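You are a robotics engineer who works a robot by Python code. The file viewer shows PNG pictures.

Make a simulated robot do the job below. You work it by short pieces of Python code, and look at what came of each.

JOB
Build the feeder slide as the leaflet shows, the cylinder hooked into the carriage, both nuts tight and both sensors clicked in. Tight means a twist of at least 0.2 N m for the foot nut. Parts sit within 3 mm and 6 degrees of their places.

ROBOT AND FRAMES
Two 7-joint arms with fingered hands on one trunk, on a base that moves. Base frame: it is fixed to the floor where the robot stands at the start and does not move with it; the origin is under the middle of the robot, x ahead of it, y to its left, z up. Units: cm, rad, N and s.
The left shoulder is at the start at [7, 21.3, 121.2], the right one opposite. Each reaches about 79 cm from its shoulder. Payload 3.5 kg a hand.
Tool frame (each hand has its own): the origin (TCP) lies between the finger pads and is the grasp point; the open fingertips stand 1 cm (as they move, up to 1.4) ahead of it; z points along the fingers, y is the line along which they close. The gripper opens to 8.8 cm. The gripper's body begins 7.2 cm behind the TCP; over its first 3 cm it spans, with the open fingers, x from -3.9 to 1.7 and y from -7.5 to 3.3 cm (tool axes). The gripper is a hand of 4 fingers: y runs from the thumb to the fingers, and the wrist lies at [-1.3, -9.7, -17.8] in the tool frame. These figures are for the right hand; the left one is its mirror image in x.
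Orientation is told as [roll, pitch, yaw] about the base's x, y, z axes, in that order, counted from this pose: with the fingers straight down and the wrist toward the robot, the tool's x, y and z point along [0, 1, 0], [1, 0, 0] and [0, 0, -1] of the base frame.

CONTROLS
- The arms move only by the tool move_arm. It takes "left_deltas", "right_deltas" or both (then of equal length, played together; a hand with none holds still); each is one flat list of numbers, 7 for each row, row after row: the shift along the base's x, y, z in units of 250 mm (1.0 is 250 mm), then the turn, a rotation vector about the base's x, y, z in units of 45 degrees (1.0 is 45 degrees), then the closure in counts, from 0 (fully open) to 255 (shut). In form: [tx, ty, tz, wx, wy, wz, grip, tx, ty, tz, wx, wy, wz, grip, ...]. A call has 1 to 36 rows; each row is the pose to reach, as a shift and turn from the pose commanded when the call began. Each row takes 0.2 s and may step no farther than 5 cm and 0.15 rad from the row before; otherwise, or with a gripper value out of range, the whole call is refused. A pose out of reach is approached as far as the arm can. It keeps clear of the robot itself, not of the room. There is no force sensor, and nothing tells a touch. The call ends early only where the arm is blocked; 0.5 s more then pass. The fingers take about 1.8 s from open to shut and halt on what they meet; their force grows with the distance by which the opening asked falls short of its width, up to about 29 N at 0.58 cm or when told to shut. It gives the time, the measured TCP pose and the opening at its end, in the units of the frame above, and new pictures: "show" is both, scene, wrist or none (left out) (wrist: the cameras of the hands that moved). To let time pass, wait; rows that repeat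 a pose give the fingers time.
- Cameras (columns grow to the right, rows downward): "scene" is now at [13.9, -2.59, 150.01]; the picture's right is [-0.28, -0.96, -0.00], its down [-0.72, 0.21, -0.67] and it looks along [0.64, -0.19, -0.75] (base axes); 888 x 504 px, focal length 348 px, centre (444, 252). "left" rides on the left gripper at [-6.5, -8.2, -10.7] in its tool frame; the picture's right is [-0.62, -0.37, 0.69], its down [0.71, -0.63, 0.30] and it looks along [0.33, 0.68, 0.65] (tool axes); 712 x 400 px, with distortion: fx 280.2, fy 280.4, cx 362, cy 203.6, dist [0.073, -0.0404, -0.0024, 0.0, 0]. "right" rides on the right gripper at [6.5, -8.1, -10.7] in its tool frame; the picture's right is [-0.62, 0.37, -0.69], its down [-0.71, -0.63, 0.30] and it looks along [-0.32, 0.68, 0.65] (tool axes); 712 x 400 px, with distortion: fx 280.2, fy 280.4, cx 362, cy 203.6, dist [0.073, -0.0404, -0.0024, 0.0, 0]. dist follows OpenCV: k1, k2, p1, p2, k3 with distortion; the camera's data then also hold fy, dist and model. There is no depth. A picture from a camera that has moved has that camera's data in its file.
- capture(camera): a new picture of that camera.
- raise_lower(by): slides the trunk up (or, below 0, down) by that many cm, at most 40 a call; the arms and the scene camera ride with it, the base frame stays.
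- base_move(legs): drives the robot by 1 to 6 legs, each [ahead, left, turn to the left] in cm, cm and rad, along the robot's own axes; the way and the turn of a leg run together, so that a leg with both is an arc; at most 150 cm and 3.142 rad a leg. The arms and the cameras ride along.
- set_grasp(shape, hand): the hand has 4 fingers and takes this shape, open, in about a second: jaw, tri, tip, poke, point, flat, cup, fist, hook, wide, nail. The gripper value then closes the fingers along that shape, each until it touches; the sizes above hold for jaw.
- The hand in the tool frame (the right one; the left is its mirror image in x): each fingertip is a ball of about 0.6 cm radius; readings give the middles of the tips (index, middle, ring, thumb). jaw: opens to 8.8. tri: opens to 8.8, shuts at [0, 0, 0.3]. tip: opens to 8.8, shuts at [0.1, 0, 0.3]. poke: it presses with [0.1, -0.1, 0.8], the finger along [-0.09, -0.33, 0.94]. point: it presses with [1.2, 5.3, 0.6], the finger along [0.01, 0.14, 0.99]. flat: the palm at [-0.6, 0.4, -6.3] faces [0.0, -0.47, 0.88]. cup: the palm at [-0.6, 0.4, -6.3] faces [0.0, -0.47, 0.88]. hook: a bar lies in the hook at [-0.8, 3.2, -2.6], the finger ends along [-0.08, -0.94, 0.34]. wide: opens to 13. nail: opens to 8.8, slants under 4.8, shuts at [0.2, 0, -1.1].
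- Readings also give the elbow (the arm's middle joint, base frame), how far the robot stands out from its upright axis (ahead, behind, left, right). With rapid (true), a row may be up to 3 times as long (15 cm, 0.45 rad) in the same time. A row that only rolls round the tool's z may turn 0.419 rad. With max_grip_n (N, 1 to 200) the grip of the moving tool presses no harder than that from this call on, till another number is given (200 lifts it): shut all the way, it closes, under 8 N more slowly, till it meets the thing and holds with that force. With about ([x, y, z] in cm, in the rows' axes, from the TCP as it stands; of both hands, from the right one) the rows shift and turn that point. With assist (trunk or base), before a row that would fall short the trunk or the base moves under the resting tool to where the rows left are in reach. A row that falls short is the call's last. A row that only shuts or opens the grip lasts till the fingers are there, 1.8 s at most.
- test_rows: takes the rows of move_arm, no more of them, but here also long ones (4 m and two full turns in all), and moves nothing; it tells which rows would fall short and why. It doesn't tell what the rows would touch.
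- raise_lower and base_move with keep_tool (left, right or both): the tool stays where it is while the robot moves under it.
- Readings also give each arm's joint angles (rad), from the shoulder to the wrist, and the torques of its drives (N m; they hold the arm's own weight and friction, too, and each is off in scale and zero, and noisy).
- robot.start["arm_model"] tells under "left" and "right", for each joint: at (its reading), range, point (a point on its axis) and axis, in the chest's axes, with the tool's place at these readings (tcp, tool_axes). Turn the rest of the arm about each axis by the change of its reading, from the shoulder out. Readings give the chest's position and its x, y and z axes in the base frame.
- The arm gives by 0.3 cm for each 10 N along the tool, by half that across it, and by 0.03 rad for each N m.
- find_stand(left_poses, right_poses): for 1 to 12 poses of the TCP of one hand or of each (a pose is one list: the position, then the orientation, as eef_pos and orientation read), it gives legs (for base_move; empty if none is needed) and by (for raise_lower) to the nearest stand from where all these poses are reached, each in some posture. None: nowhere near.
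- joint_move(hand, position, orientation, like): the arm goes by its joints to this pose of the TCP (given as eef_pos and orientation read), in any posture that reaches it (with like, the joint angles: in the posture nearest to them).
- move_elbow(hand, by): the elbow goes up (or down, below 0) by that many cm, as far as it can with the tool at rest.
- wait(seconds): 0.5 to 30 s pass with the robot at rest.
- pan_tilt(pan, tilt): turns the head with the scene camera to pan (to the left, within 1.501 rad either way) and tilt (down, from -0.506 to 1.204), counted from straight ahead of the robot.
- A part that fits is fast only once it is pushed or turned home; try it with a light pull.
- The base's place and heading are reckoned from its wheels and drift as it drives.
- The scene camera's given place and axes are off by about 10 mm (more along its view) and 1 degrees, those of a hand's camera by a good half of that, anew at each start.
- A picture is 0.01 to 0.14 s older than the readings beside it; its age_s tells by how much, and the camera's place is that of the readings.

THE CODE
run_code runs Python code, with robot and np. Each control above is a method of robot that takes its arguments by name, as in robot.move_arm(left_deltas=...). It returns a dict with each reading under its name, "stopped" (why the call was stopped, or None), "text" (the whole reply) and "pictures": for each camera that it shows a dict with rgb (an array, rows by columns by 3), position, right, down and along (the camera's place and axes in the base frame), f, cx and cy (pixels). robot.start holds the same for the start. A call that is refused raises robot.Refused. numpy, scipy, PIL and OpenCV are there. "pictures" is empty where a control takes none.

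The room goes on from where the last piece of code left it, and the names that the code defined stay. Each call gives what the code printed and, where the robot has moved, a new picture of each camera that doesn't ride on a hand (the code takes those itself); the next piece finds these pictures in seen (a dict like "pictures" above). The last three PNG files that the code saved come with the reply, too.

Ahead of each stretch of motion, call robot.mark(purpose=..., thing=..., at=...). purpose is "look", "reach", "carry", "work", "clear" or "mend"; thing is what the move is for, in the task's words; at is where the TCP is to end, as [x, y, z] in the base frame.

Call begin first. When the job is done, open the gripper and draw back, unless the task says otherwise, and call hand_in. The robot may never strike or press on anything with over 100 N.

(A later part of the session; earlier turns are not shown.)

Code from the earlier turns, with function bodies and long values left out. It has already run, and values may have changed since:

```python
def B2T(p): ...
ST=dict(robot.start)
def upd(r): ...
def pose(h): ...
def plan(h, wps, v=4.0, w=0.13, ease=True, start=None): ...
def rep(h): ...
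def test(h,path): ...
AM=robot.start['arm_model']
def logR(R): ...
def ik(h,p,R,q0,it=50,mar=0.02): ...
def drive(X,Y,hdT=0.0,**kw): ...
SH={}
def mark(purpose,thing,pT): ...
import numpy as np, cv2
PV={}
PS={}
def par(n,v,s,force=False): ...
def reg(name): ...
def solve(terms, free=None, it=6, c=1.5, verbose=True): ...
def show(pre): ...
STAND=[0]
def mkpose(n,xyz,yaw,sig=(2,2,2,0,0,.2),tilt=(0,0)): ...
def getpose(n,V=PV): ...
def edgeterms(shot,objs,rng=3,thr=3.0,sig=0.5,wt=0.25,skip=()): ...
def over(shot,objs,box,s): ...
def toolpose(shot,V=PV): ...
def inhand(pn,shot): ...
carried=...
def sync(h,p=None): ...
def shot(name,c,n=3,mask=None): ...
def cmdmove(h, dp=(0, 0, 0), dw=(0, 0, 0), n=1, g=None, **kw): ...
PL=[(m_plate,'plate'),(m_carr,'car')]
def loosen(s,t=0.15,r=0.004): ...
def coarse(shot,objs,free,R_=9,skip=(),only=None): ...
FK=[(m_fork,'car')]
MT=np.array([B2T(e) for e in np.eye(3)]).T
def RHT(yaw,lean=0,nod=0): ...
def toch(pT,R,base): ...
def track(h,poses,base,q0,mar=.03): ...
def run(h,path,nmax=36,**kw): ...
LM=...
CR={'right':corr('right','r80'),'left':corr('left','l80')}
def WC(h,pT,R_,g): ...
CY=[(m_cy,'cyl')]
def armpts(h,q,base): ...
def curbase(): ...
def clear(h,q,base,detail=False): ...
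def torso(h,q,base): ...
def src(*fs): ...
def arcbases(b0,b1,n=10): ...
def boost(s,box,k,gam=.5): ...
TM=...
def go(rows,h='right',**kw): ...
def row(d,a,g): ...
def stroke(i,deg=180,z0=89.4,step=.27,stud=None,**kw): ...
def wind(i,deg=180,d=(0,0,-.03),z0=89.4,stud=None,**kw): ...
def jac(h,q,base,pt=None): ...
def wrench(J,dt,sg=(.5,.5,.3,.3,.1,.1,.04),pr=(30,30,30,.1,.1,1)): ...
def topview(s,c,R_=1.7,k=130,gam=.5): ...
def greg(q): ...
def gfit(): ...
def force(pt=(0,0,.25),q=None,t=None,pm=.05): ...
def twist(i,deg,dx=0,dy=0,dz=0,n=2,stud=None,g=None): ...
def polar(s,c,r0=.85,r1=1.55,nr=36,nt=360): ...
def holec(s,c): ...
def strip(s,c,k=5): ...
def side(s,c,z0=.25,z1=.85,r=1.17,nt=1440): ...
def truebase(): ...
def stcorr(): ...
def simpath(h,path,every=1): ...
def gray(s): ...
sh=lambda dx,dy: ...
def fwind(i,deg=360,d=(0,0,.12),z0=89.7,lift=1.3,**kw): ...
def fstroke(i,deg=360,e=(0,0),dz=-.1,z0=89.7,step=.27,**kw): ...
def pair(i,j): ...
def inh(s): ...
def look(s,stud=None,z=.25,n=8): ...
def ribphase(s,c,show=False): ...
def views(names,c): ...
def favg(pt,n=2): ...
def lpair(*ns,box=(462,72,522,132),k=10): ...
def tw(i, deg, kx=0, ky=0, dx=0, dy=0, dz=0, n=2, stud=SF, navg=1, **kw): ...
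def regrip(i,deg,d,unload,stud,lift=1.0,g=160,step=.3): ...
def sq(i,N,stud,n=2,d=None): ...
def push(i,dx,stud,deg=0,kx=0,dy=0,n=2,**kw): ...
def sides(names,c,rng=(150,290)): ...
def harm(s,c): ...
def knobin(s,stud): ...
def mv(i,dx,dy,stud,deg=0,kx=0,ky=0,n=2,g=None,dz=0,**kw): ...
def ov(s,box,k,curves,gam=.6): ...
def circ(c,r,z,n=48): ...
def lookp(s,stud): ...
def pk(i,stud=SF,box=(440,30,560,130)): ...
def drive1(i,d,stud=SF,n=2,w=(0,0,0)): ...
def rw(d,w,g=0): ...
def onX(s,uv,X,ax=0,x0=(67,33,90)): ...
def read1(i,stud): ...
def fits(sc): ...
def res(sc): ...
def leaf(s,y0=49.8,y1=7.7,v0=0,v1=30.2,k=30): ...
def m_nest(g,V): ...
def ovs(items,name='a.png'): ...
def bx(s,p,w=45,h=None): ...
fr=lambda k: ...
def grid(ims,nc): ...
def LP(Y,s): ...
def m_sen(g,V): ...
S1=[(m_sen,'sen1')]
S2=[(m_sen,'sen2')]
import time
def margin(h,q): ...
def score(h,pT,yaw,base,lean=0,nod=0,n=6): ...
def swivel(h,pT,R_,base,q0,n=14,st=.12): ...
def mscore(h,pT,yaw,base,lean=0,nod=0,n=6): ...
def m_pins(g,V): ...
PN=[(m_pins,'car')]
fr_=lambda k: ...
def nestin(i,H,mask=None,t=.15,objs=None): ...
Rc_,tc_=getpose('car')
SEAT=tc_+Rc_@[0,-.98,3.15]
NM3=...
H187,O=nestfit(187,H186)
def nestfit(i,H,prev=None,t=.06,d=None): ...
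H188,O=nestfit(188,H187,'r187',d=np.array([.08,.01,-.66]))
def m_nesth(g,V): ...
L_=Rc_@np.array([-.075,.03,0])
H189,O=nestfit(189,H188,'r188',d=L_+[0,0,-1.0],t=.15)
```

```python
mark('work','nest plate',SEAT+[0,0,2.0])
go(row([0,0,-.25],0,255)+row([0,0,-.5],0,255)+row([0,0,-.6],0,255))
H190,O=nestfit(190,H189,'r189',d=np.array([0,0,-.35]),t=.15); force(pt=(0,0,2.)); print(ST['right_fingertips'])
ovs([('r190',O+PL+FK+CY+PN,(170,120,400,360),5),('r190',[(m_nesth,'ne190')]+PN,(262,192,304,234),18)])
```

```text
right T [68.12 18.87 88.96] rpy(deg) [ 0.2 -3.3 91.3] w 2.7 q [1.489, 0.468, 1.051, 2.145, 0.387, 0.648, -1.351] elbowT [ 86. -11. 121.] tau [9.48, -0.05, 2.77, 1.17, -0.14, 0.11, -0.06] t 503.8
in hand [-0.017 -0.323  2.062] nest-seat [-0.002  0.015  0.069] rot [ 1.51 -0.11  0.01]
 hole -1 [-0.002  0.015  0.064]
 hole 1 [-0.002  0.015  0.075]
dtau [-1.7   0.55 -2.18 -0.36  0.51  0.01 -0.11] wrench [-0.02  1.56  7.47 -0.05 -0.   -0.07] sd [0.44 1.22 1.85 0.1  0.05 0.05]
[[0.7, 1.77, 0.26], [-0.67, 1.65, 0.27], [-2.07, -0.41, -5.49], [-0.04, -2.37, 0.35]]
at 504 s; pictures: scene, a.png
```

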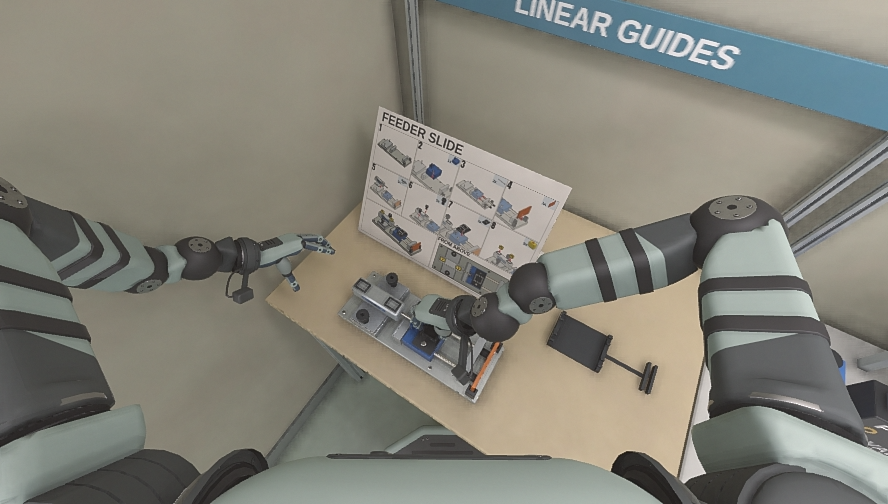

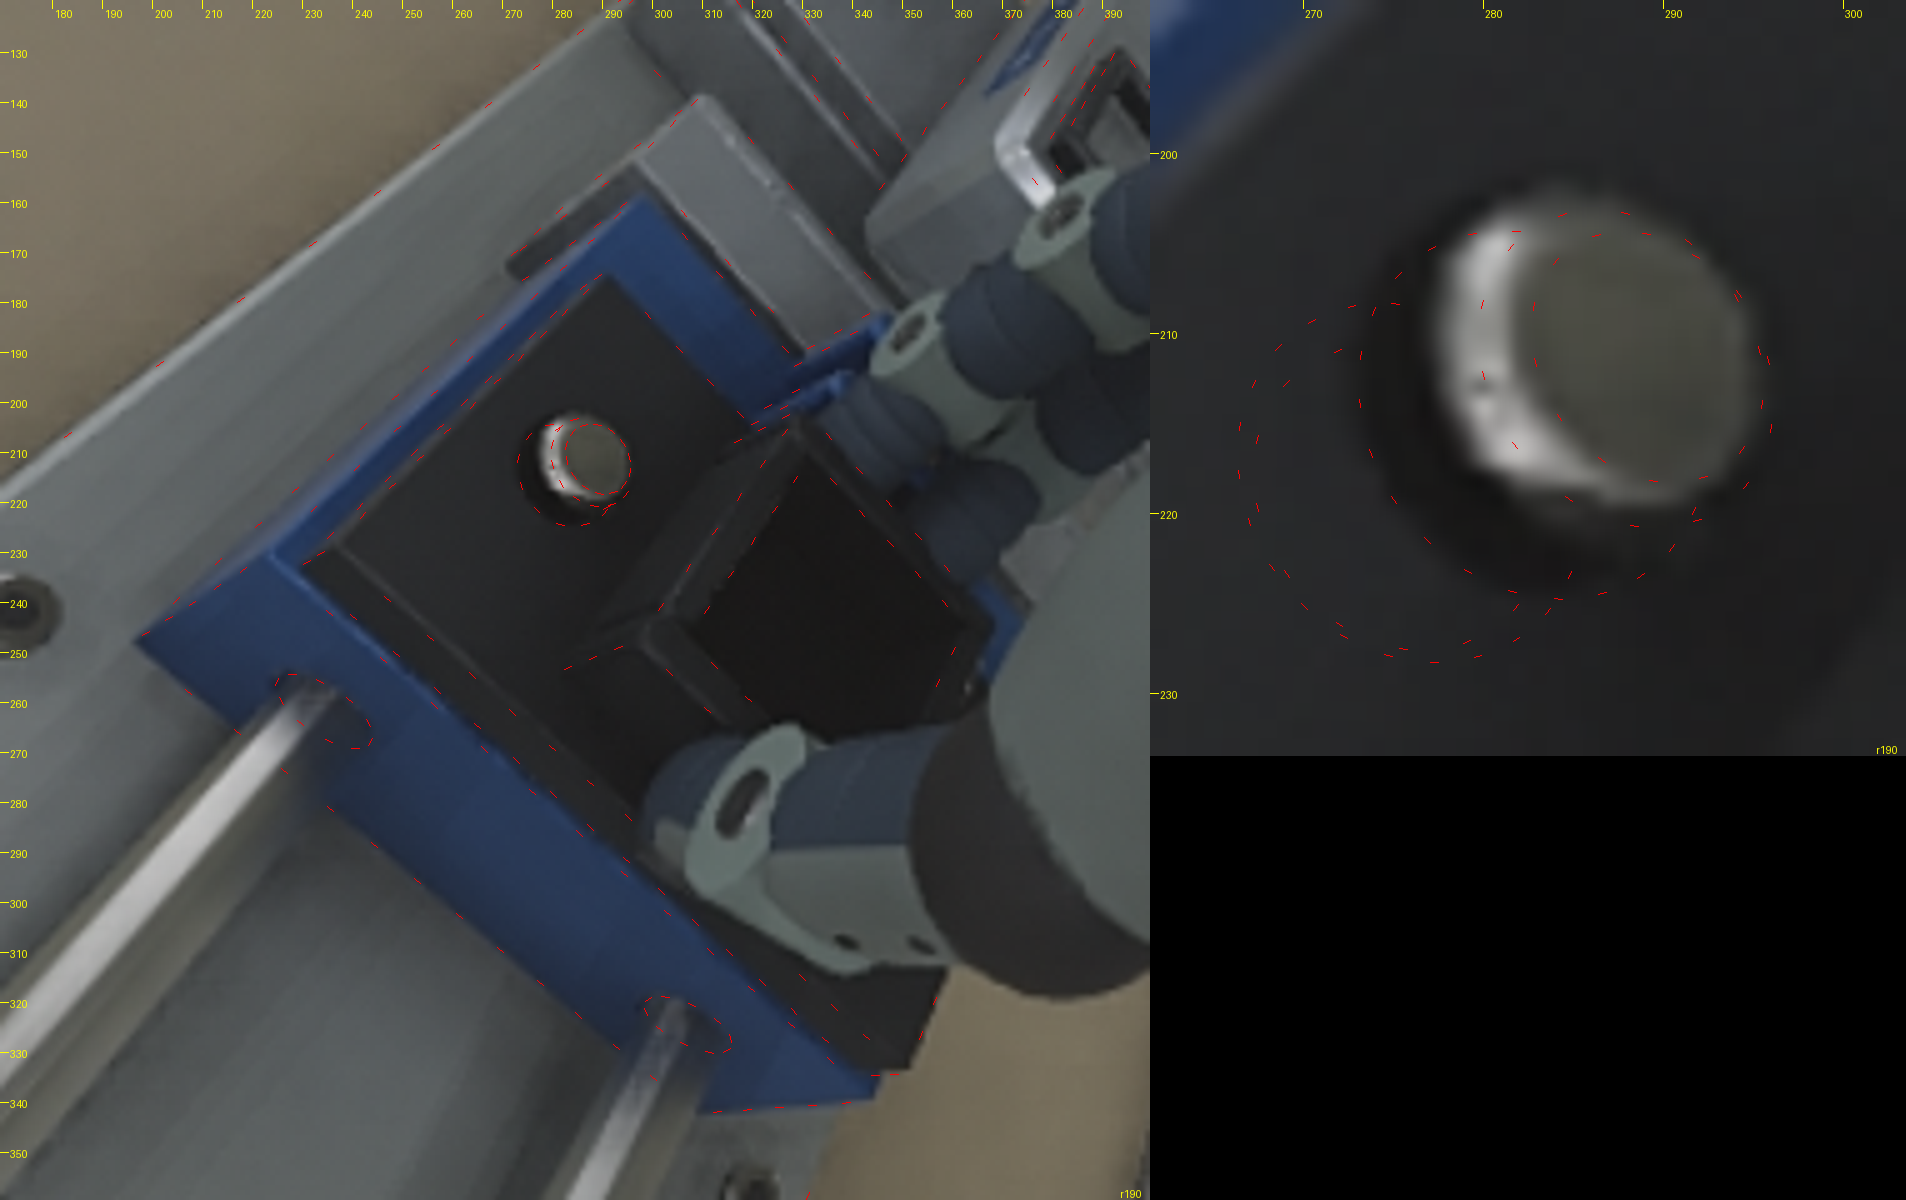

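```python
mark('clear','nest plate',SEAT+[0,0,6])
go(row([0,-.05,.2],0,175)+row([0,-.2,.25],0,158)+row([0,-.26,.3],0,153)+row([0,-.26,.35],0,153)+row([0,-.26,.9],0,150)+row([0,-.2,2.2],0,150)+row([0,0,4.2],0,160))
shot('r191','right',3,mask=TM); 
H_=inhand('ne190','r190'); loosen('r191',.2,.005)
mkpose('nest',SEAT,PV['car.a'],(.1,.1,.1,.02,.02,.02)); NS=[(m_nest,'nest')]
W=PL+CY+FK+NS; fr_=lambda k:k.startswith('r191.'); print(coarse('r191',W,fr_,R_=6))
for rg in (3,2,1.5): solve(edgeterms('r191',W,rg),free=fr_,it=2,verbose=False)
for rg in (2,1.5): solve(edgeterms('r191',W,rg),free=lambda k:k.startswith(('r191.','nest.')),it=2,verbose=False)
Rn,tn=getpose('nest'); print((Rc_.T@(tn-SEAT)).round(3),np.degrees(logR(Rc_.T@Rn)).round(2))
grid([over('r191',W+PN,(160,120,380,350),4),boost('r191',(160,120,380,350),4,.6)],2).save('a.png')
```

```text
right T [68.42 18.69 92.75] rpy(deg) [-0.2 -3.2 91.2] w 3.33 q [1.592, 0.473, 1.117, 2.229, 0.534, 0.623, -1.19] elbowT [ 86. -11. 124.] tau [11.26, -0.35, 4.36, 2.12, -0.7, 0.3, -0.01] t 506.3
[-0.5  5. ]
[ 0.043 -0.006  0.   ] [-0.25 -0.9  -0.59]
at 506 s; pictures: scene, a.png
```

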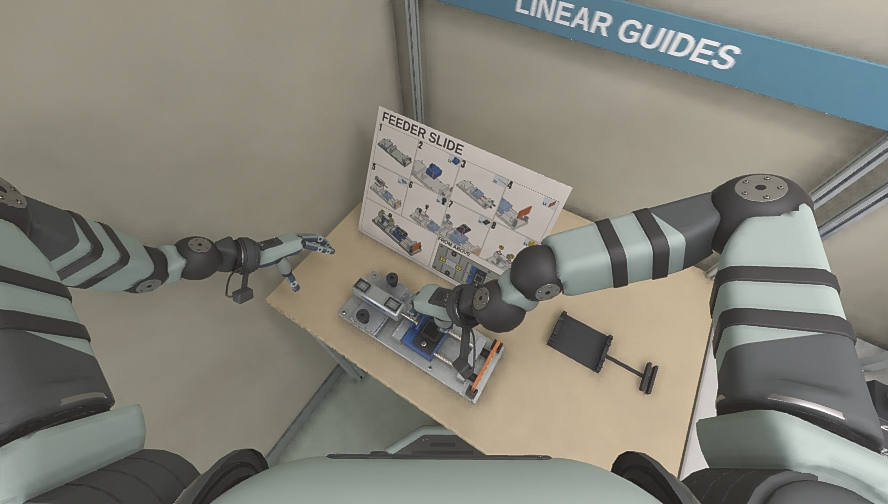

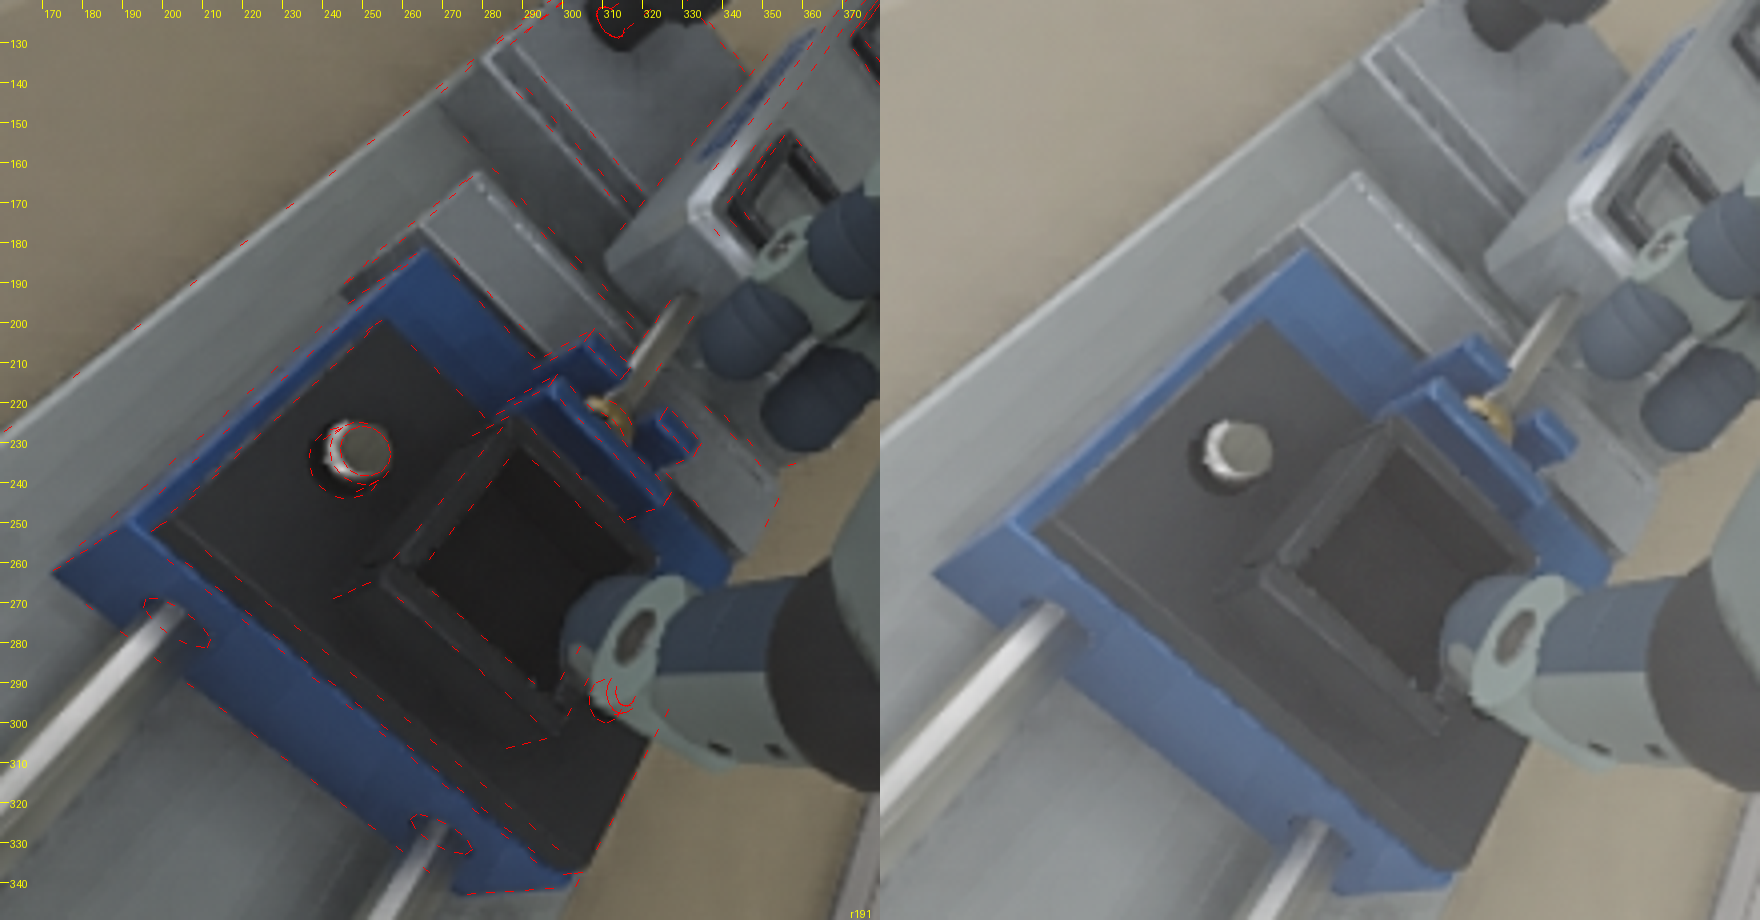

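```python
t0=time.time()
def allq(h,pT,R_,base,n=12,mar=.06):
    p_,Rc=toch(np.array(pT,float),R_,base); rs=np.random.RandomState(2); out=[]; rg_=np.array(AM[h]['range'])
    for k in range(n):
        qq=np.array([rs.uniform(.5,2.9),rs.uniform(-.2,1.8),rs.uniform(-1.,1.5),rs.uniform(.8,2.3),rs.uniform(-1,1),rs.uniform(-1.2,1.2),rs.uniform(-2.8,2.8)])
        q,e=ik(h,p_,Rc,qq,it=25,mar=mar)
        if e<.05: out.append(q)
    return out
def sc(pT,yaw,base,lean=0,nod=0,n=10):
    best=(-9,0)
    for q in allq('right',pT,RHT(yaw,lean,nod),base,n):
        d=clear('right',q,base,True); c=min(d['panel'][0],d['wedge'][0],d['wall'][0]+1,d['lwall'][0],torso('right',q,base)-1)
        if c>best[0]: best=(round(float(c),1),round(margin('right',q),2))
    return best
P1=[108.28,37.2,83.6]; P2=[105.36,50.19,83.6]; FA=np.array([67.95,27.6,91.1]); FB=np.array([67.87,35.2,91.1]); U=np.array([0,0,2.])
TK={'s2/8':(P2,87,8,0),'s2/13':(P2,87,13,0),'s2 177/n13':(P2,177,0,13),'A-90':(FA+U,-90,10,0),'B-90':(FB+U,-90,10,0),'B90':(FB+U,90,10,0),'A180':(FA+U,180,0,0),'B180':(FB+U,180,0,0)}
print(list(TK))
for X in (45.,):
  for hd in (1.1,1.3,1.5):
    for Y in (9,12,15,18,21):
        b=(X,Y,hd,6.3); print(X,Y,hd,[sc(p_,y,b,l,nd) for p_,y,l,nd in TK.values()])
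print(time.time()-t0)
```

```text
['s2/8', 's2/13', 's2 177/n13', 'A-90', 'B-90', 'B90', 'A180', 'B180']
45.0 9 1.1 [(-9, 0), (-9, 0), (-9, 0), (7.6, 0.06), (13.8, 0.06), (7.3, 0.06), (9.9, 0.07), (13.1, 0.53)]
45.0 12 1.1 [(-1.5, 0.42), (-9, 0), (-9, 0), (-9, 0), (11.3, 0.06), (-9, 0), (7.5, 0.18), (13.1, 0.42)]
45.0 15 1.1 [(0.5, 0.69), (-0.5, 0.5), (-9, 0), (-9, 0), (8.8, 0.07), (-9, 0), (5.2, 0.1), (11.3, 0.32)]
45.0 18 1.1 [(1.3, 0.86), (1.1, 0.72), (-9, 0), (-9, 0), (6.5, 0.06), (-9, 0), (-9, 0), (8.7, 0.07)]
45.0 21 1.1 [(1.3, 0.98), (2.1, 0.83), (-9, 0), (0.9, 0.06), (-9, 0), (-9, 0), (-9, 0), (6.3, 0.06)]
45.0 9 1.3 [(-0.1, 0.61), (-1.6, 0.36), (-9, 0), (-9, 0), (12.5, 0.06), (-9, 0), (8.7, 0.15), (13.1, 0.37)]
45.0 12 1.3 [(1.2, 0.77), (0.7, 0.66), (-9, 0), (4.7, 0.07), (10.0, 0.07), (-9, 0), (6.5, 0.06), (12.6, 0.29)]
45.0 15 1.3 [(1.2, 0.91), (1.9, 0.83), (-9, 0), (3.1, 0.06), (-9, 0), (-9, 0), (-9, 0), (10.0, 0.18)]
45.0 18 1.3 [(1.2, 1.03), (2.4, 0.9), (-9, 0), (1.9, 0.07), (5.6, 0.06), (-9, 0), (-9, 0), (7.6, 0.1)]
45.0 21 1.3 [(1.2, 1.12), (2.4, 1.01), (2.0, 0.29), (-9, 0), (3.8, 0.06), (-9, 0), (-9, 0), (-9, 0)]
45.0 9 1.5 [(1.2, 0.79), (0.7, 0.69), (-9, 0), (6.2, 0.06), (11.6, 0.08), (-9, 0), (-9, 0), (13.2, 0.24)]
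45.0 12 1.5 [(1.2, 0.92), (1.7, 0.84), (-9, 0), (4.6, 0.06), (9.3, 0.06), (-9, 0), (-9, 0), (11.6, 0.15)]
45.0 15 1.5 [(1.2, 1.03), (2.3, 0.89), (-0.7, 0.28), (-9, 0), (7.2, 0.06), (-9, 0), (-9, 0), (9.2, 0.07)]
45.0 18 1.5 [(1.2, 1.12), (2.3, 0.95), (2.2, 0.32), (-9, 0), (5.3, 0.06), (-9, 0), (-9, 0), (-9, 0)]
45.0 21 1.5 [(1.2, 1.12), (2.3, 0.98), (2.7, 0.73), (-9, 0), (3.9, 0.06), (-9, 0), (-9, 0), (-9, 0)]
17.92267608642578
at 506 s; pictures: none, as the robot has not moved
```

```python
print(curbase(),ST['chest position'])
TK={'s1':(P1,83.4,0,0),'s1/6':(P1,83.4,6,0),'s2/8':(P2,87,8,0),'s2/12':(P2,87,12,0),'B180':(FB+U,180,0,0),'B180+5':(FB+U*3,180,0,0)}
print(list(TK))
for dz in (3.8,6.4):
  for X,Y,hd in ((45,12,1.3),(45,14,1.3),(45,16,1.2),(45,18,1.1),(45,14,1.2),(45,11,1.4)):
        b=(X,Y,hd,dz); print(b,[sc(p_,y,b,l,nd) for p_,y,l,nd in TK.values()])
for X,Y,hd in ((44,5,.8),(43,4,.8),(42,2,.8),(43,2,.9),(41,4,.8),(40,2,.9),(42,0,1.0)):
    b=(X,Y,hd,6.4); print(b,mscore('right',FA+U,90,b,lean=10),mscore('right',FA+3*U,90,b,lean=10)[0])
```

```text
(np.float64(39.604225964760865), np.float64(-2.4003719987038616), 0.5700000000000001, 3.9000000000000057) [37.05, -15.06, 124.76]
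['s1', 's1/6', 's2/8', 's2/12', 'B180', 'B180+5']
(45, 12, 1.3, 3.8) [(1.7, 1.07), (3.0, 1.18), (1.2, 0.89), (1.4, 0.82), (12.1, 0.08), (11.7, 0.15)]
(45, 14, 1.3, 3.8) [(1.7, 0.96), (3.0, 1.09), (1.2, 0.98), (2.0, 0.88), (10.4, 0.16), (9.9, 0.07)]
(45, 16, 1.2, 3.8) [(1.7, 1.1), (3.1, 1.2), (1.2, 0.97), (1.9, 0.87), (9.3, 0.16), (8.8, 0.1)]
(45, 18, 1.1, 3.8) [(1.7, 1.15), (3.1, 1.17), (1.3, 0.97), (1.7, 0.85), (8.3, 0.17), (7.8, 0.11)]
(45, 14, 1.2, 3.8) [(1.7, 1.15), (3.1, 0.73), (1.2, 0.88), (1.2, 0.77), (11.0, 0.06), (10.6, 0.16)]
(45, 11, 1.4, 3.8) [(1.7, 0.76), (3.0, 1.01), (1.2, 0.94), (1.6, 0.84), (12.4, 0.14), (12.0, 0.12)]
(45, 12, 1.3, 6.4) [(1.7, 1.19), (3.0, 1.11), (1.2, 0.76), (0.8, 0.68), (12.6, 0.27), (11.9, 0.19)]
(45, 14, 1.3, 6.4) [(1.7, 1.2), (3.0, 1.14), (1.2, 0.86), (1.6, 0.8), (10.9, 0.22), (10.1, 0.09)]
(45, 16, 1.2, 6.4) [(1.7, 1.18), (3.1, 1.14), (1.2, 0.85), (1.5, 0.78), (9.8, 0.22), (9.0, 0.06)]
(45, 18, 1.1, 6.4) [(1.7, 1.1), (3.1, 1.08), (1.3, 0.85), (1.2, 0.74), (8.8, 0.23), (8.0, 0.15)]
(45, 14, 1.2, 6.4) [(1.7, 1.17), (3.1, 1.11), (1.2, 0.79), (0.7, 0.66), (11.5, 0.28), (10.8, 0.2)]
(45, 11, 1.4, 6.4) [(1.7, 1.17), (3.0, 1.11), (1.2, 0.81), (1.1, 0.74), (12.9, 0.24), (12.2, 0.16)]
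(44, 5, 0.8, 6.4) (0.23, array([ 1.72,  0.47,  0.8 ,  2.28,  0.26,  0.65, -0.96]), np.float64(7.7)) 0.15
(43, 4, 0.8, 6.4) (0.28, array([ 1.72,  0.48,  0.81,  2.24,  0.27,  0.6 , -0.96]), np.float64(9.1)) 0.2
(42, 2, 0.8, 6.4) (0.35, array([ 1.73,  0.45,  0.83,  2.16,  0.28,  0.53, -0.95]), np.float64(11.3)) 0.28
(43, 2, 0.9, 6.4) (0.26, array([ 1.74,  0.54,  0.79,  2.25,  0.26,  0.63, -0.93]), np.float64(10.2)) 0.19
(41, 4, 0.8, 6.4) (0.3, array([ 1.73,  0.54,  0.8 ,  2.21,  0.25,  0.53, -1.02]), np.float64(10.5)) 0.23
(40, 2, 0.9, 6.4) (0.3, array([ 1.75,  0.63,  0.77,  2.21,  0.24,  0.53, -1.02]), np.float64(12.1)) 0.23
(42, 0, 1.0, 6.4) (0.26, array([ 1.76,  0.65,  0.75,  2.25,  0.25,  0.62, -0.94]), np.float64(11.8)) 0.19
at 506 s; pictures: none, as the robot has not moved
```

```python
CR['right']=stcorr()
wps=[WC('right',[76,10,97],RHT(80),160),WC('right',[86,-3,106],RHT(65),160),WC('right',[90.5,-11,110.8],RHT(55),160)]
pathU=plan('right',wps,v=4.3); qr=simpath('right',pathU,2); test('right',pathU)
b0=curbase()[:3]+(6.4,); bB=(45.2,14.1,1.28,6.4)
pl_,Rl_=pose('left'); q=np.array(ST['left_joint angles'])
for b in arcbases(b0,bB,8):
    q,e=track('left',[(B2T(pl_),MT@Rl_)]*2,b,q)[1]
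    print(np.round(b,2),round(np.hypot(b[0]-59,b[1]+27),1),q.round(2),round(e,2),armpts('left',q,b)[0][3].round(0),clear('left',q,b,True)['lwall'][0],'| R',armpts('right',qr,b)[1].round(1),armpts('right',qr,b)[0][3].round(0),np.round(clear('right',qr,b),1))
```

```text
0 [69.8 17.2 93.4] [ 1.62  0.52  1.12  2.23  0.55  0.59 -1.17] 0.0 [ 86. -13. 125.] {'panel': (13.1, 7), 'wedge': (20.7, 4), 'wall': (25.3, 0)} 9.5
2 [74.8 11.9 96.2] [ 1.75  0.76  1.09  2.34  0.64  0.5  -1.11] 0.0 [ 86. -20. 128.] {'panel': (9.8, 7), 'wedge': (16.5, 5), 'wall': (25.4, 0)} 10.7
4 [79.3  6.6 99.5] [ 1.9   1.02  1.08  2.41  0.74  0.36 -1.11] 0.0 [ 84. -28. 129.] {'panel': (7.2, 7), 'wedge': (12.9, 7), 'wall': (27.6, 0)} 12.6
6 [ 83.6   1.3 103.4] [ 2.08  1.28  1.1   2.41  0.89  0.18 -1.14] 0.0 [ 81. -34. 129.] {'panel': (6.1, 7), 'wedge': (12.8, 7), 'wall': (28.2, 7)} 15.5
8 [ 87.3  -4.3 107.1] [ 2.23  1.48  1.15  2.36  1.1   0.01 -1.19] 0.0 [ 77. -39. 127.] {'panel': (9.3, 7), 'wedge': (16.9, 7), 'wall': (24.1, 7)} 18.9
10 [ 90.3  -9.6 110.3] [ 2.34  1.6   1.24  2.26  1.3  -0.09 -1.26] 0.0 [ 75. -41. 125.] {'panel': (13.5, 7), 'wedge': (22.1, 7), 'wall': (20.8, 7)} 22.1
11 [ 90.9 -10.6 110.9] [ 2.36  1.62  1.26  2.24  1.33 -0.1  -1.27] 0.0 [ 74. -41. 125.] {'panel': (14.5, 7), 'wedge': (23.3, 7), 'wall': (20.2, 7)} 22.8
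every row is in reach
right fingertips at the last pose, as now bent (base frame): [[83.2, -38.5, 110.7], [84.1, -39.6, 110.7], [82.6, -42.4, 115.6], [80.0, -41.7, 110.8]]
[39.6  -2.4   0.57  6.4 ] 31.3 [ 1.83  0.69 -0.07  1.54 -0.83 -0.23 -1.09] 0.0 [ 43.  47. 130.] 6.0 | R [ 91.  -10.4 113.4] [ 74. -41. 128.] [14.9 19.9]
[40.93 -0.61  0.66  6.4 ] 32.0 [ 1.82  0.59 -0.03  1.58 -0.81 -0.19 -1.11] 0.0 [ 43.  48. 131.] 5.8 | R [ 92.8  -4.1 113.4] [ 79. -36. 128.] [ 9.2 18.3]
[42.09  1.28  0.75  6.4 ] 33.0 [ 1.81  0.49  0.02  1.61 -0.78 -0.16 -1.12] 0.0 [ 42.  49. 131.] 5.5 | R [ 94.1   2.4 113.4] [ 83. -30. 128.] [ 5.6 17.3]
[43.08  3.28  0.84  6.4 ] 34.2 [ 1.81  0.39  0.07  1.64 -0.75 -0.14 -1.13] 0.0 [ 42.  50. 131.] 5.3 | R [ 94.8   9.  113.4] [ 87. -25. 128.] [ 5.4 16.8]
[43.88  5.35  0.92  6.4 ] 35.7 [ 1.8   0.3   0.12  1.66 -0.73 -0.11 -1.13] 0.0 [ 42.  51. 131.] 5.1 | R [ 94.8  15.7 113.4] [ 90. -19. 128.] [ 5.4 17.1]
[44.5   7.48  1.01  6.4 ] 37.4 [ 1.79  0.2   0.17  1.67 -0.7  -0.09 -1.13] 0.0 [ 41.  52. 131.] 4.9 | R [ 94.4  22.3 113.4] [ 92. -12. 128.] [ 5.4 17.9]
[44.93  9.67  1.1   6.4 ] 39.3 [ 1.78  0.09  0.23  1.67 -0.66 -0.07 -1.12] 0.0 [ 41.  53. 131.] 4.8 | R [ 93.3  28.8 113.4] [ 94.  -6. 128.] [ 5.4 17. ]
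[45.16 11.88  1.19  6.4 ] 41.3 [ 1.78 -0.01  0.28  1.67 -0.63 -0.06 -1.11] 0.0 [ 40.  53. 131.] 4.6 | R [ 91.6  35.2 113.4] [ 96.   1. 128.] [ 6.  15.6]
[45.2  14.1   1.28  6.4 ] 43.4 [ 1.77 -0.11  0.33  1.66 -0.6  -0.05 -1.1 ] 0.0 [ 39.  54. 130.] 4.5 | R [ 89.4  41.5 113.4] [ 97.   8. 128.] [ 7.3 14.8]
at 506 s; pictures: scene
```

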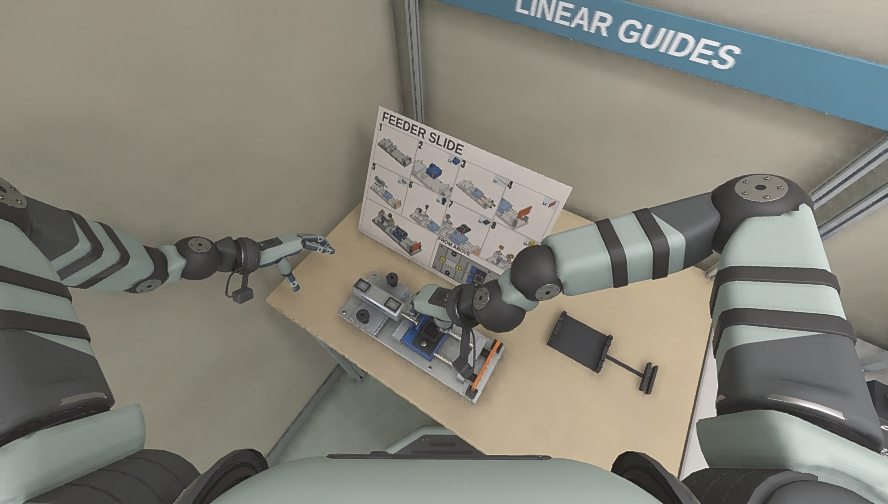

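```python
wps=[WC('right',[76,10,97],RHT(80),160),WC('right',[86,-3,105.5],RHT(64),160),WC('right',[93,-15,110.5],RHT(50),160)]
pathU=plan('right',wps,v=4.3); r=test('right',pathU)
assert 'every row is in reach' in r['text']
mark('reach','sensor',[93,-15,110.5]); run('right',pathU)
r=upd(robot.raise_lower(by=2.5,keep_tool='left')); print(r['stopped'],ST['chest position']); rep('right'); rep('left')
mark('reach','sensor',[94.5,39,113])
r=drive(45.3,14.1,1.285,keep_tool='left'); sync('right'); sync('left'); rep('right'); rep('left'); print(ST['chest position'])
```

```text
every row is in reach
right fingertips at the last pose, as now bent (base frame): [[84.5, -43.2, 110.4], [85.2, -44.4, 110.4], [83.5, -47.1, 115.3], [81.0, -46.1, 110.5]]
right T [ 93.14 -14.37 110.65] rpy(deg) [ 0.   0.  50.6] w 3.33 q [2.417, 1.712, 1.248, 2.145, 1.424, -0.089, -1.391] elbowT [ 73. -42. 123.] tau [3.91, -6.57, 4.25, -0.09, -0.71, 0.23, 0.1] t 509.9
None [36.99, -15.2, 127.25]
right T [ 93.35 -14.51 113.14] rpy(deg) [ 0.   0.  50.6] w 3.33 q [2.313, 1.709, 1.34, 2.145, 1.407, -0.096, -1.391] elbowT [ 73. -42. 126.] tau [4.8, -6.33, 4.45, -0.6, -0.61, 0.04, 0.07] t 511.1
left T [65.34 45.56 91.23] rpy(deg) [-16.4 -12.4  -5.9] w 8.8 q [1.852, 0.688, -0.091, 1.59, -0.836, -0.197, -1.117] elbowT [ 43.  47. 131.] tau [11.46, -2.58, 1.66, -1.96, -1.03, 0.13, 0.06] t 511.1
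leg [16.97820535  5.45567196] 0.715
None [45.23153968 14.54950235  0.        ] [47.49, -1.51, 0.948] [44.7, 26.5, 26.9, 57.5]
right T [ 93.76  40.75 113.12] rpy(deg) [ 0.1 -0.1 91.9] w 3.33 q [2.316, 1.707, 1.342, 2.15, 1.408, -0.096, -1.382] elbowT [ 96.   7. 126.] tau [3.79, -6.88, 4.36, -0.58, -0.69, 0.15, 0.09] t 517.4
left T [65.  46.2 91. ] rpy(deg) [-16.4 -12.2  -5.3] w 8.8 q [1.785, -0.122, 0.33, 1.703, -0.604, -0.005, -1.11] elbowT [ 39.  54. 131.] tau [12.27, 1.18, 3.03, -2.32, -1.24, 0.07, -0.01] t 517.4
[48.04, -1.34, 127.28]
at 517 s; pictures: scene
```

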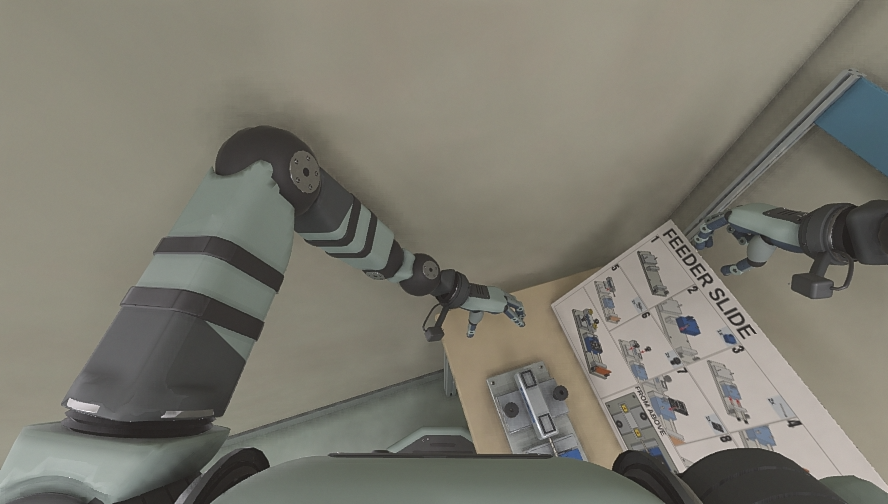

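```python
STAND[0]=5
for a,s_ in (('x',.6),('y',.6),('z',.1),('a',.015)): par('st5.'+a,PV['st4.'+a],s_,True)
shot('r192','right',3,mask=TM); shot('l192','left',3,mask=LM); shot('s192','scene',3)
for s in ('r192','l192','s192'): reg(s)
def m_leaf(g,V):
    g.seg([81.4,7.7,82.3],[81.4,49.8,82.3],30,'l'); g.seg([96.7,7.7,108.3],[96.7,49.8,108.3],30,'l'); g.seg([81.4,49.8,82.3],[96.7,49.8,108.3],30,'l'); g.seg([81.4,7.7,82.3],[96.7,7.7,108.3],30,'l')
mkpose('world',[0,0,0],0,(1e-4,)*6); LF=[(m_leaf,'world')]
ovs([('r192',S1+S2+LF,(0,0,712,400),2),('l192',PL+CY+FK,(420,0,712,330),2)])
over('s192',PL+CY+FK+NS+LF,(460,200,760,480),4).save('b.png')
```

```text
at 517 s; pictures: b.png
```

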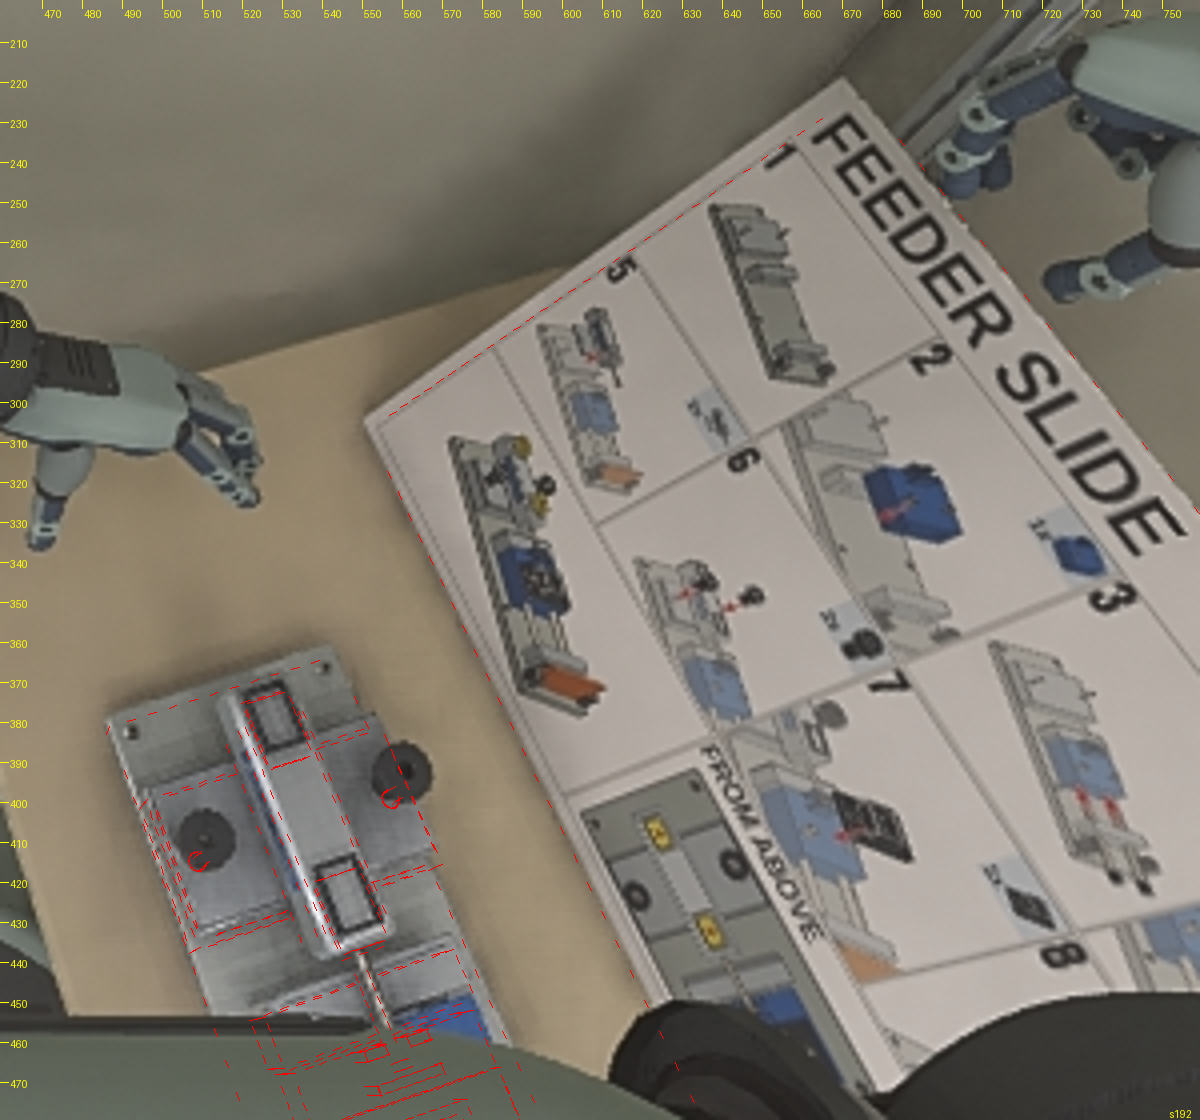

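```python
SH['s192']['mask']=[[(0,450),(560,452),(600,470),(612,455),(888,440),(888,504),(0,504)]]
PV['st5.y']-=.5
loosen('l192',.1,.004); loosen('s192',.05,.002); O_=PL+CY+FK
for rg in (5,4,3,2,1.5):
    T_=edgeterms('l192',O_,rg)+edgeterms('s192',O_,min(rg,2))
    solve(T_,free=lambda k:k.startswith(('st5.','l192.','s192.')),it=2,verbose=False)
show('st5'); show('l192'); show('s192')
ovs([('r192',S1+S2+LF,(0,0,600,400),2),('l192',PL+CY+FK,(420,0,712,330),2)])
over('s192',PL+CY+FK+NS+LF,(460,200,760,480),3).save('b.png')
```

```text
st5.x=-0.25(0.11) st5.y=-0.84(0.08) st5.z=-0.20(0.07) st5.a=-0.0177(0.0029)
l192.t0=0.04(0.08) l192.r0=0.0001(0.0020) l192.t1=-0.05(0.08) l192.r1=0.0003(0.0030) l192.t2=-0.05(0.07) l192.r2=0.0017(0.0028)
s192.t0=-0.01(0.05) s192.r0=0.0014(0.0013) s192.t1=0.01(0.05) s192.r1=0.0012(0.0013) s192.t2=-0.01(0.05) s192.r2=-0.0001(0.0018)
at 517 s; pictures: a.png, b.png
```

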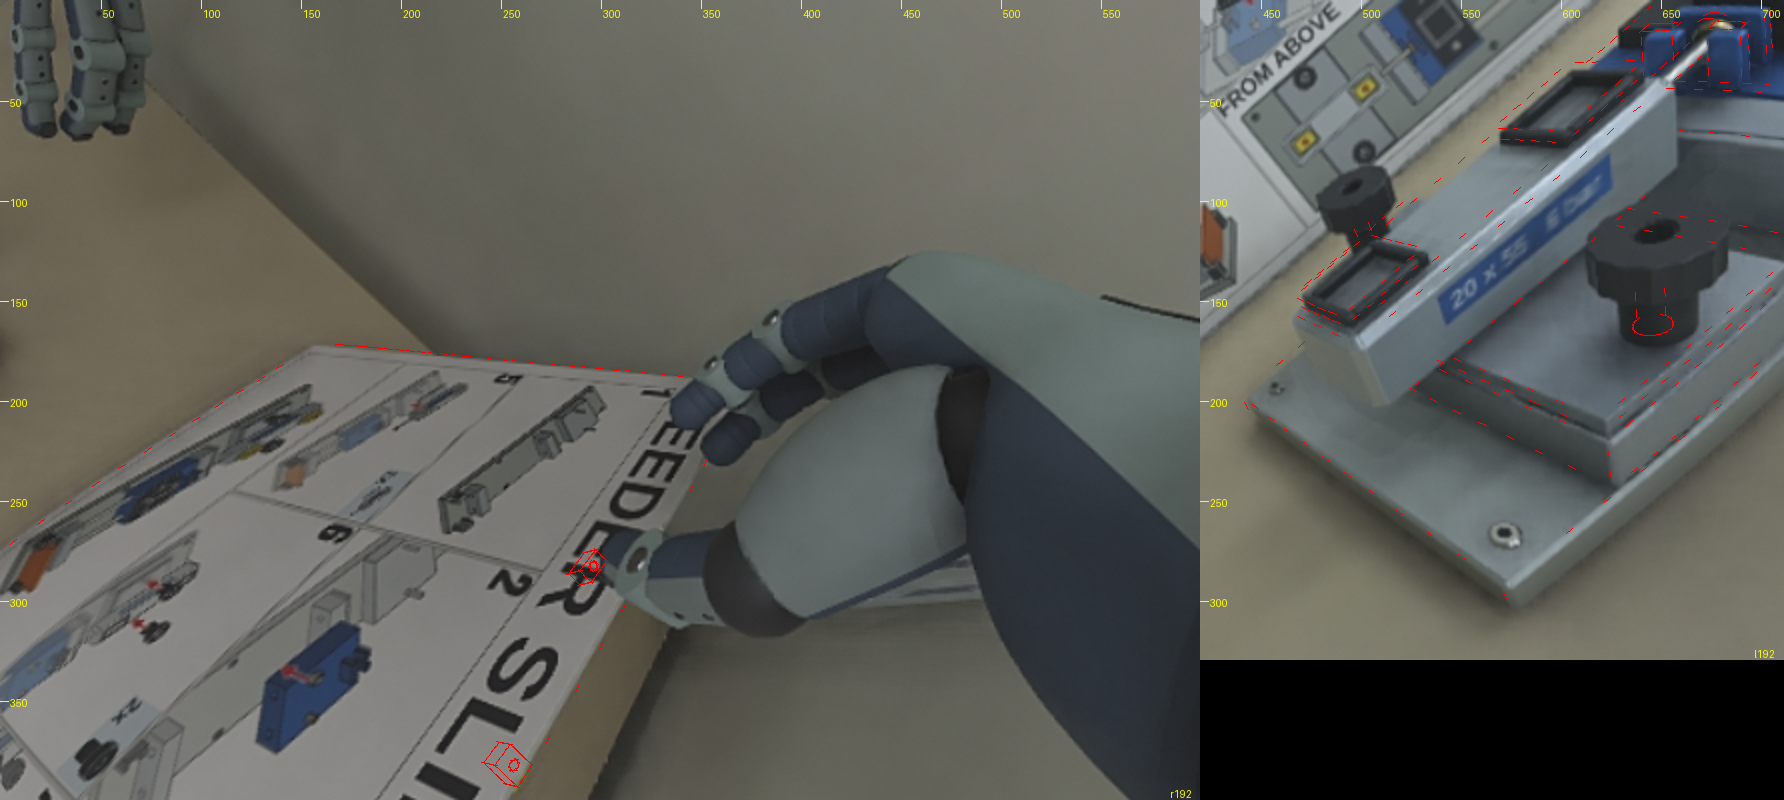

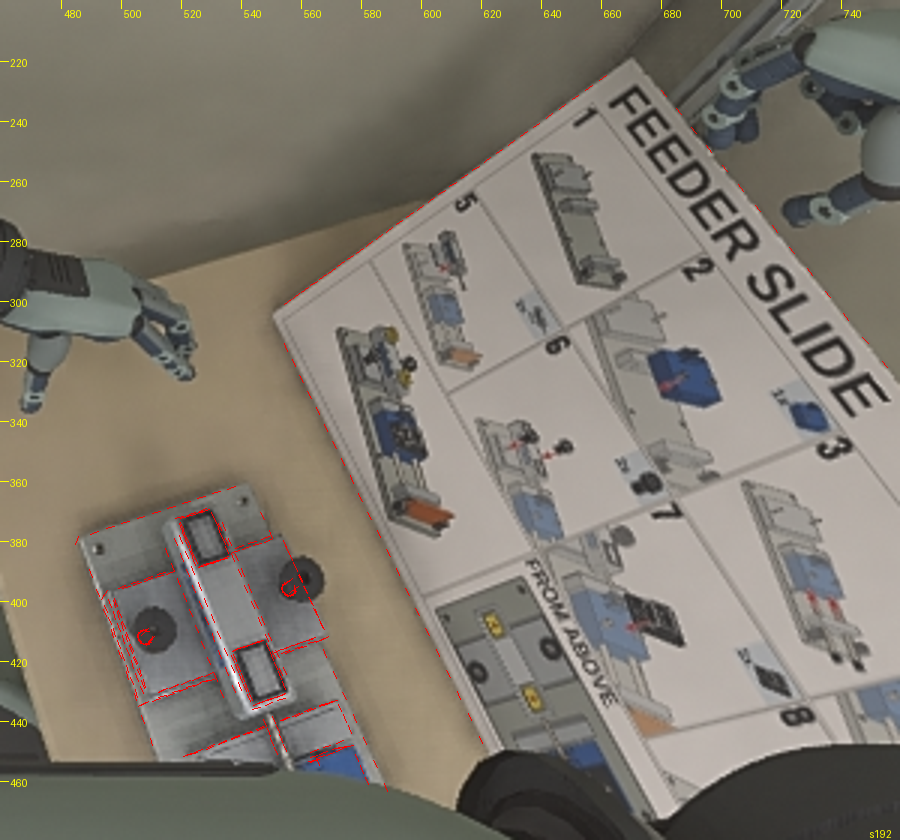

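```python
CR['right']=stcorr(); print(toolpose('r192')[1])
wps=[WC('right',[102,38.3,112.5],RHT(88,2),160),WC('right',[108.2,37.3,106.5],RHT(85.5,5),160),WC('right',[109,37.2,97],RHT(84,5),160),WC('right',[108.4,37.2,87.0],RHT(83.4,2),160)]
path=plan('right',wps,v=3.5); print(len(path)); q=simpath('right',path); r=test('right',path)
ok='every row is in reach' in r['text']
```

```text
[ 93.9642224   39.43996082 112.92133868]
12
0 [ 95.8  40.5 113.1] [ 2.3   1.69  1.32  2.03  1.38 -0.1  -1.47] 0.0 [ 96.   7. 126.] {'panel': (4.9, 7), 'wedge': (9.0, 7), 'wall': (15.0, 2)} 27.9
1 [ 99.3  40.1 112.9] [ 2.29  1.69  1.32  1.89  1.39 -0.12 -1.59] 0.0 [ 96.   7. 126.] {'panel': (5.2, 7), 'wedge': (9.9, 7), 'wall': (11.5, 2)} 31.1
2 [102.3  39.7 112.6] [ 2.28  1.68  1.31  1.74  1.39 -0.15 -1.69] 0.0 [ 96.   7. 127.] {'panel': (6.7, 7), 'wedge': (11.2, 7), 'wall': (8.5, 2)} 33.9
3 [105.4  39.2 110.8] [ 2.24  1.67  1.27  1.6   1.33 -0.18 -1.81] 0.0 [ 96.   8. 127.] {'panel': (8.3, 7), 'wedge': (12.3, 7), 'wall': (5.2, 2)} 36.8
4 [107.7  38.9 107.8] [ 2.19  1.66  1.19  1.48  1.23 -0.23 -1.88] 0.0 [ 96.   8. 126.] {'panel': (9.8, 7), 'wedge': (12.9, 7), 'wall': (2.7, 2)} 39.1
5 [108.3  38.8 104.8] [ 2.14  1.67  1.12  1.46  1.11 -0.25 -1.89] 0.0 [ 96.   8. 126.] {'panel': (7.8, 6), 'wedge': (12.4, 6), 'wall': (2.0, 2)} 39.7
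6 [108.7  38.8 101.3] [ 2.09  1.67  1.02  1.45  0.96 -0.27 -1.88] 0.0 [ 96.   8. 126.] {'panel': (5.3, 6), 'wedge': (9.8, 6), 'wall': (1.8, 2)} 40.0
7 [108.8  38.8  97.8] [ 2.03  1.65  0.91  1.44  0.79 -0.29 -1.85] 0.0 [ 96.   8. 126.] {'panel': (3.7, 6), 'wedge': (7.4, 6), 'wall': (1.7, 2)} 40.1
8 [108.8  38.8  94.4] [ 1.97  1.62  0.8   1.43  0.6  -0.3  -1.81] 0.0 [ 97.   9. 126.] {'panel': (3.6, 6), 'wedge': (5.8, 6), 'wall': (2.1, 2)} 39.8
9 [108.6  38.8  91. ] [ 1.89  1.56  0.68  1.41  0.38 -0.3  -1.73] 0.01 [ 97.  10. 126.] {'panel': (5.0, 6), 'wedge': (4.6, 6), 'wall': (2.6, 2)} 39.4
10 [108.4  38.8  88.4] [ 1.8   1.49  0.61  1.39  0.2  -0.29 -1.65] 0.0 [ 97.  12. 126.] {'panel': (6.0, 6), 'wedge': (3.5, 6), 'wall': (3.1, 2)} 39.1
11 [108.2  38.8  87.2] [ 1.74  1.46  0.59  1.38  0.12 -0.28 -1.62] 0.0 [ 97.  12. 126.] {'panel': (5.5, 1), 'wedge': (3.0, 6), 'wall': (3.3, 3)} 38.9
every row is in reach
right fingertips at the last pose, as now bent (base frame): [[115.2, 2.5, 86.9], [116.5, 1.9, 86.9], [116.7, -1.3, 91.7], [113.9, -1.8, 87.0]]
at 517 s; pictures: scene
```

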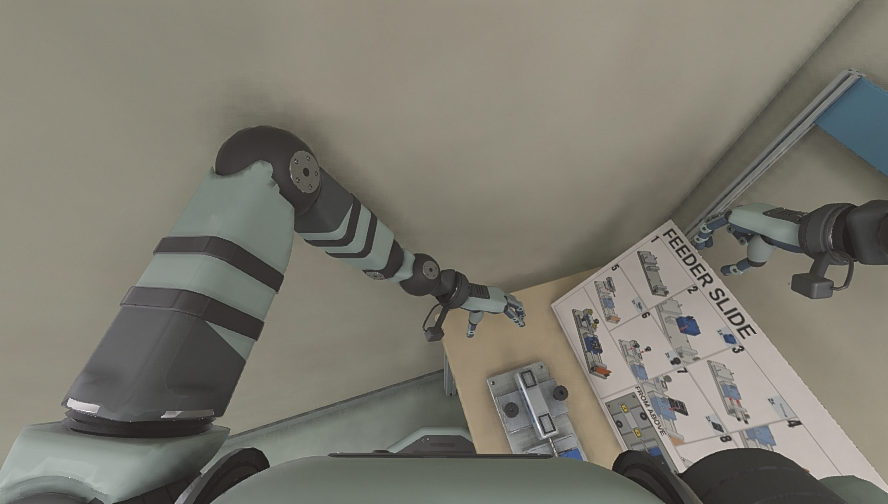

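```python
wps=[WC('right',[101.5,38.3,112.5],RHT(88,1),160),WC('right',[106.3,37.4,106.5],RHT(86.5,2),160),WC('right',[108.3,37.2,97],RHT(85.5,3),160),WC('right',[108.3,37.2,87.0],RHT(83.4,2),160)]
path=plan('right',wps,v=3.5); print(len(path)); q=simpath('right',path,2); r=test('right',path)
assert 'every row is in reach' in r['text']
mark('reach','sensor',[108.3,37.2,83.6]); run('right',path)
shot('r193','right',3,mask=TM); reg('r193')
over('r193',S1+S2,(200,60,440,340),4).save('a.png')
```

```text
12
0 [ 95.8  40.5 113.1] [ 2.3   1.69  1.32  2.04  1.39 -0.1  -1.47] 0.0 [ 96.   7. 126.] {'panel': (4.9, 7), 'wedge': (9.0, 7), 'wall': (15.1, 2)} 27.9
2 [101.9  39.7 112.5] [ 2.28  1.69  1.31  1.78  1.39 -0.12 -1.68] 0.0 [ 96.   7. 126.] {'panel': (6.3, 7), 'wedge': (10.9, 7), 'wall': (9.2, 2)} 33.3
4 [106.   38.9 107. ] [ 2.2   1.71  1.19  1.62  1.21 -0.15 -1.84] 0.0 [ 96.   7. 126.] {'panel': (8.0, 7), 'wedge': (11.1, 7), 'wall': (5.1, 2)} 37.0
6 [107.8  38.8 100.7] [ 2.11  1.7   1.01  1.53  0.95 -0.21 -1.89] 0.0 [ 96.   7. 125.] {'panel': (3.9, 6), 'wedge': (8.3, 6), 'wall': (3.2, 2)} 38.8
8 [108.1  38.8  94.1] [ 2.01  1.64  0.78  1.47  0.61 -0.25 -1.83] 0.0 [ 97.   8. 126.] {'panel': (3.0, 6), 'wedge': (4.9, 6), 'wall': (3.0, 2)} 39.0
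10 [108.1  38.8  88.4] [ 1.84  1.49  0.56  1.4   0.2  -0.28 -1.66] 0.01 [ 97.  11. 126.] {'panel': (5.7, 6), 'wedge': (3.3, 6), 'wall': (3.4, 3)} 38.8
11 [108.1  38.8  87.2] [ 1.78  1.45  0.54  1.38  0.11 -0.28 -1.61] 0.0 [ 97.  12. 126.] {'panel': (5.5, 1), 'wedge': (2.9, 6), 'wall': (3.4, 3)} 38.8
every row is in reach
right fingertips at the last pose, as now bent (base frame): [[115.1, 2.6, 86.9], [116.4, 2.0, 86.9], [116.6, -1.2, 91.7], [113.8, -1.8, 87.0]]
right T [108.01  38.86  87.18] rpy(deg) [ 2.   0.  84.7] w 3.33 q [1.868, 1.496, 0.487, 1.419, 0.143, -0.264, -1.653] elbowT [ 97.  11. 126.] tau [6.03, -3.27, 4.07, -0.77, -0.57, 0.1, 0.02] t 520.8
at 521 s; pictures: scene, a.png
```

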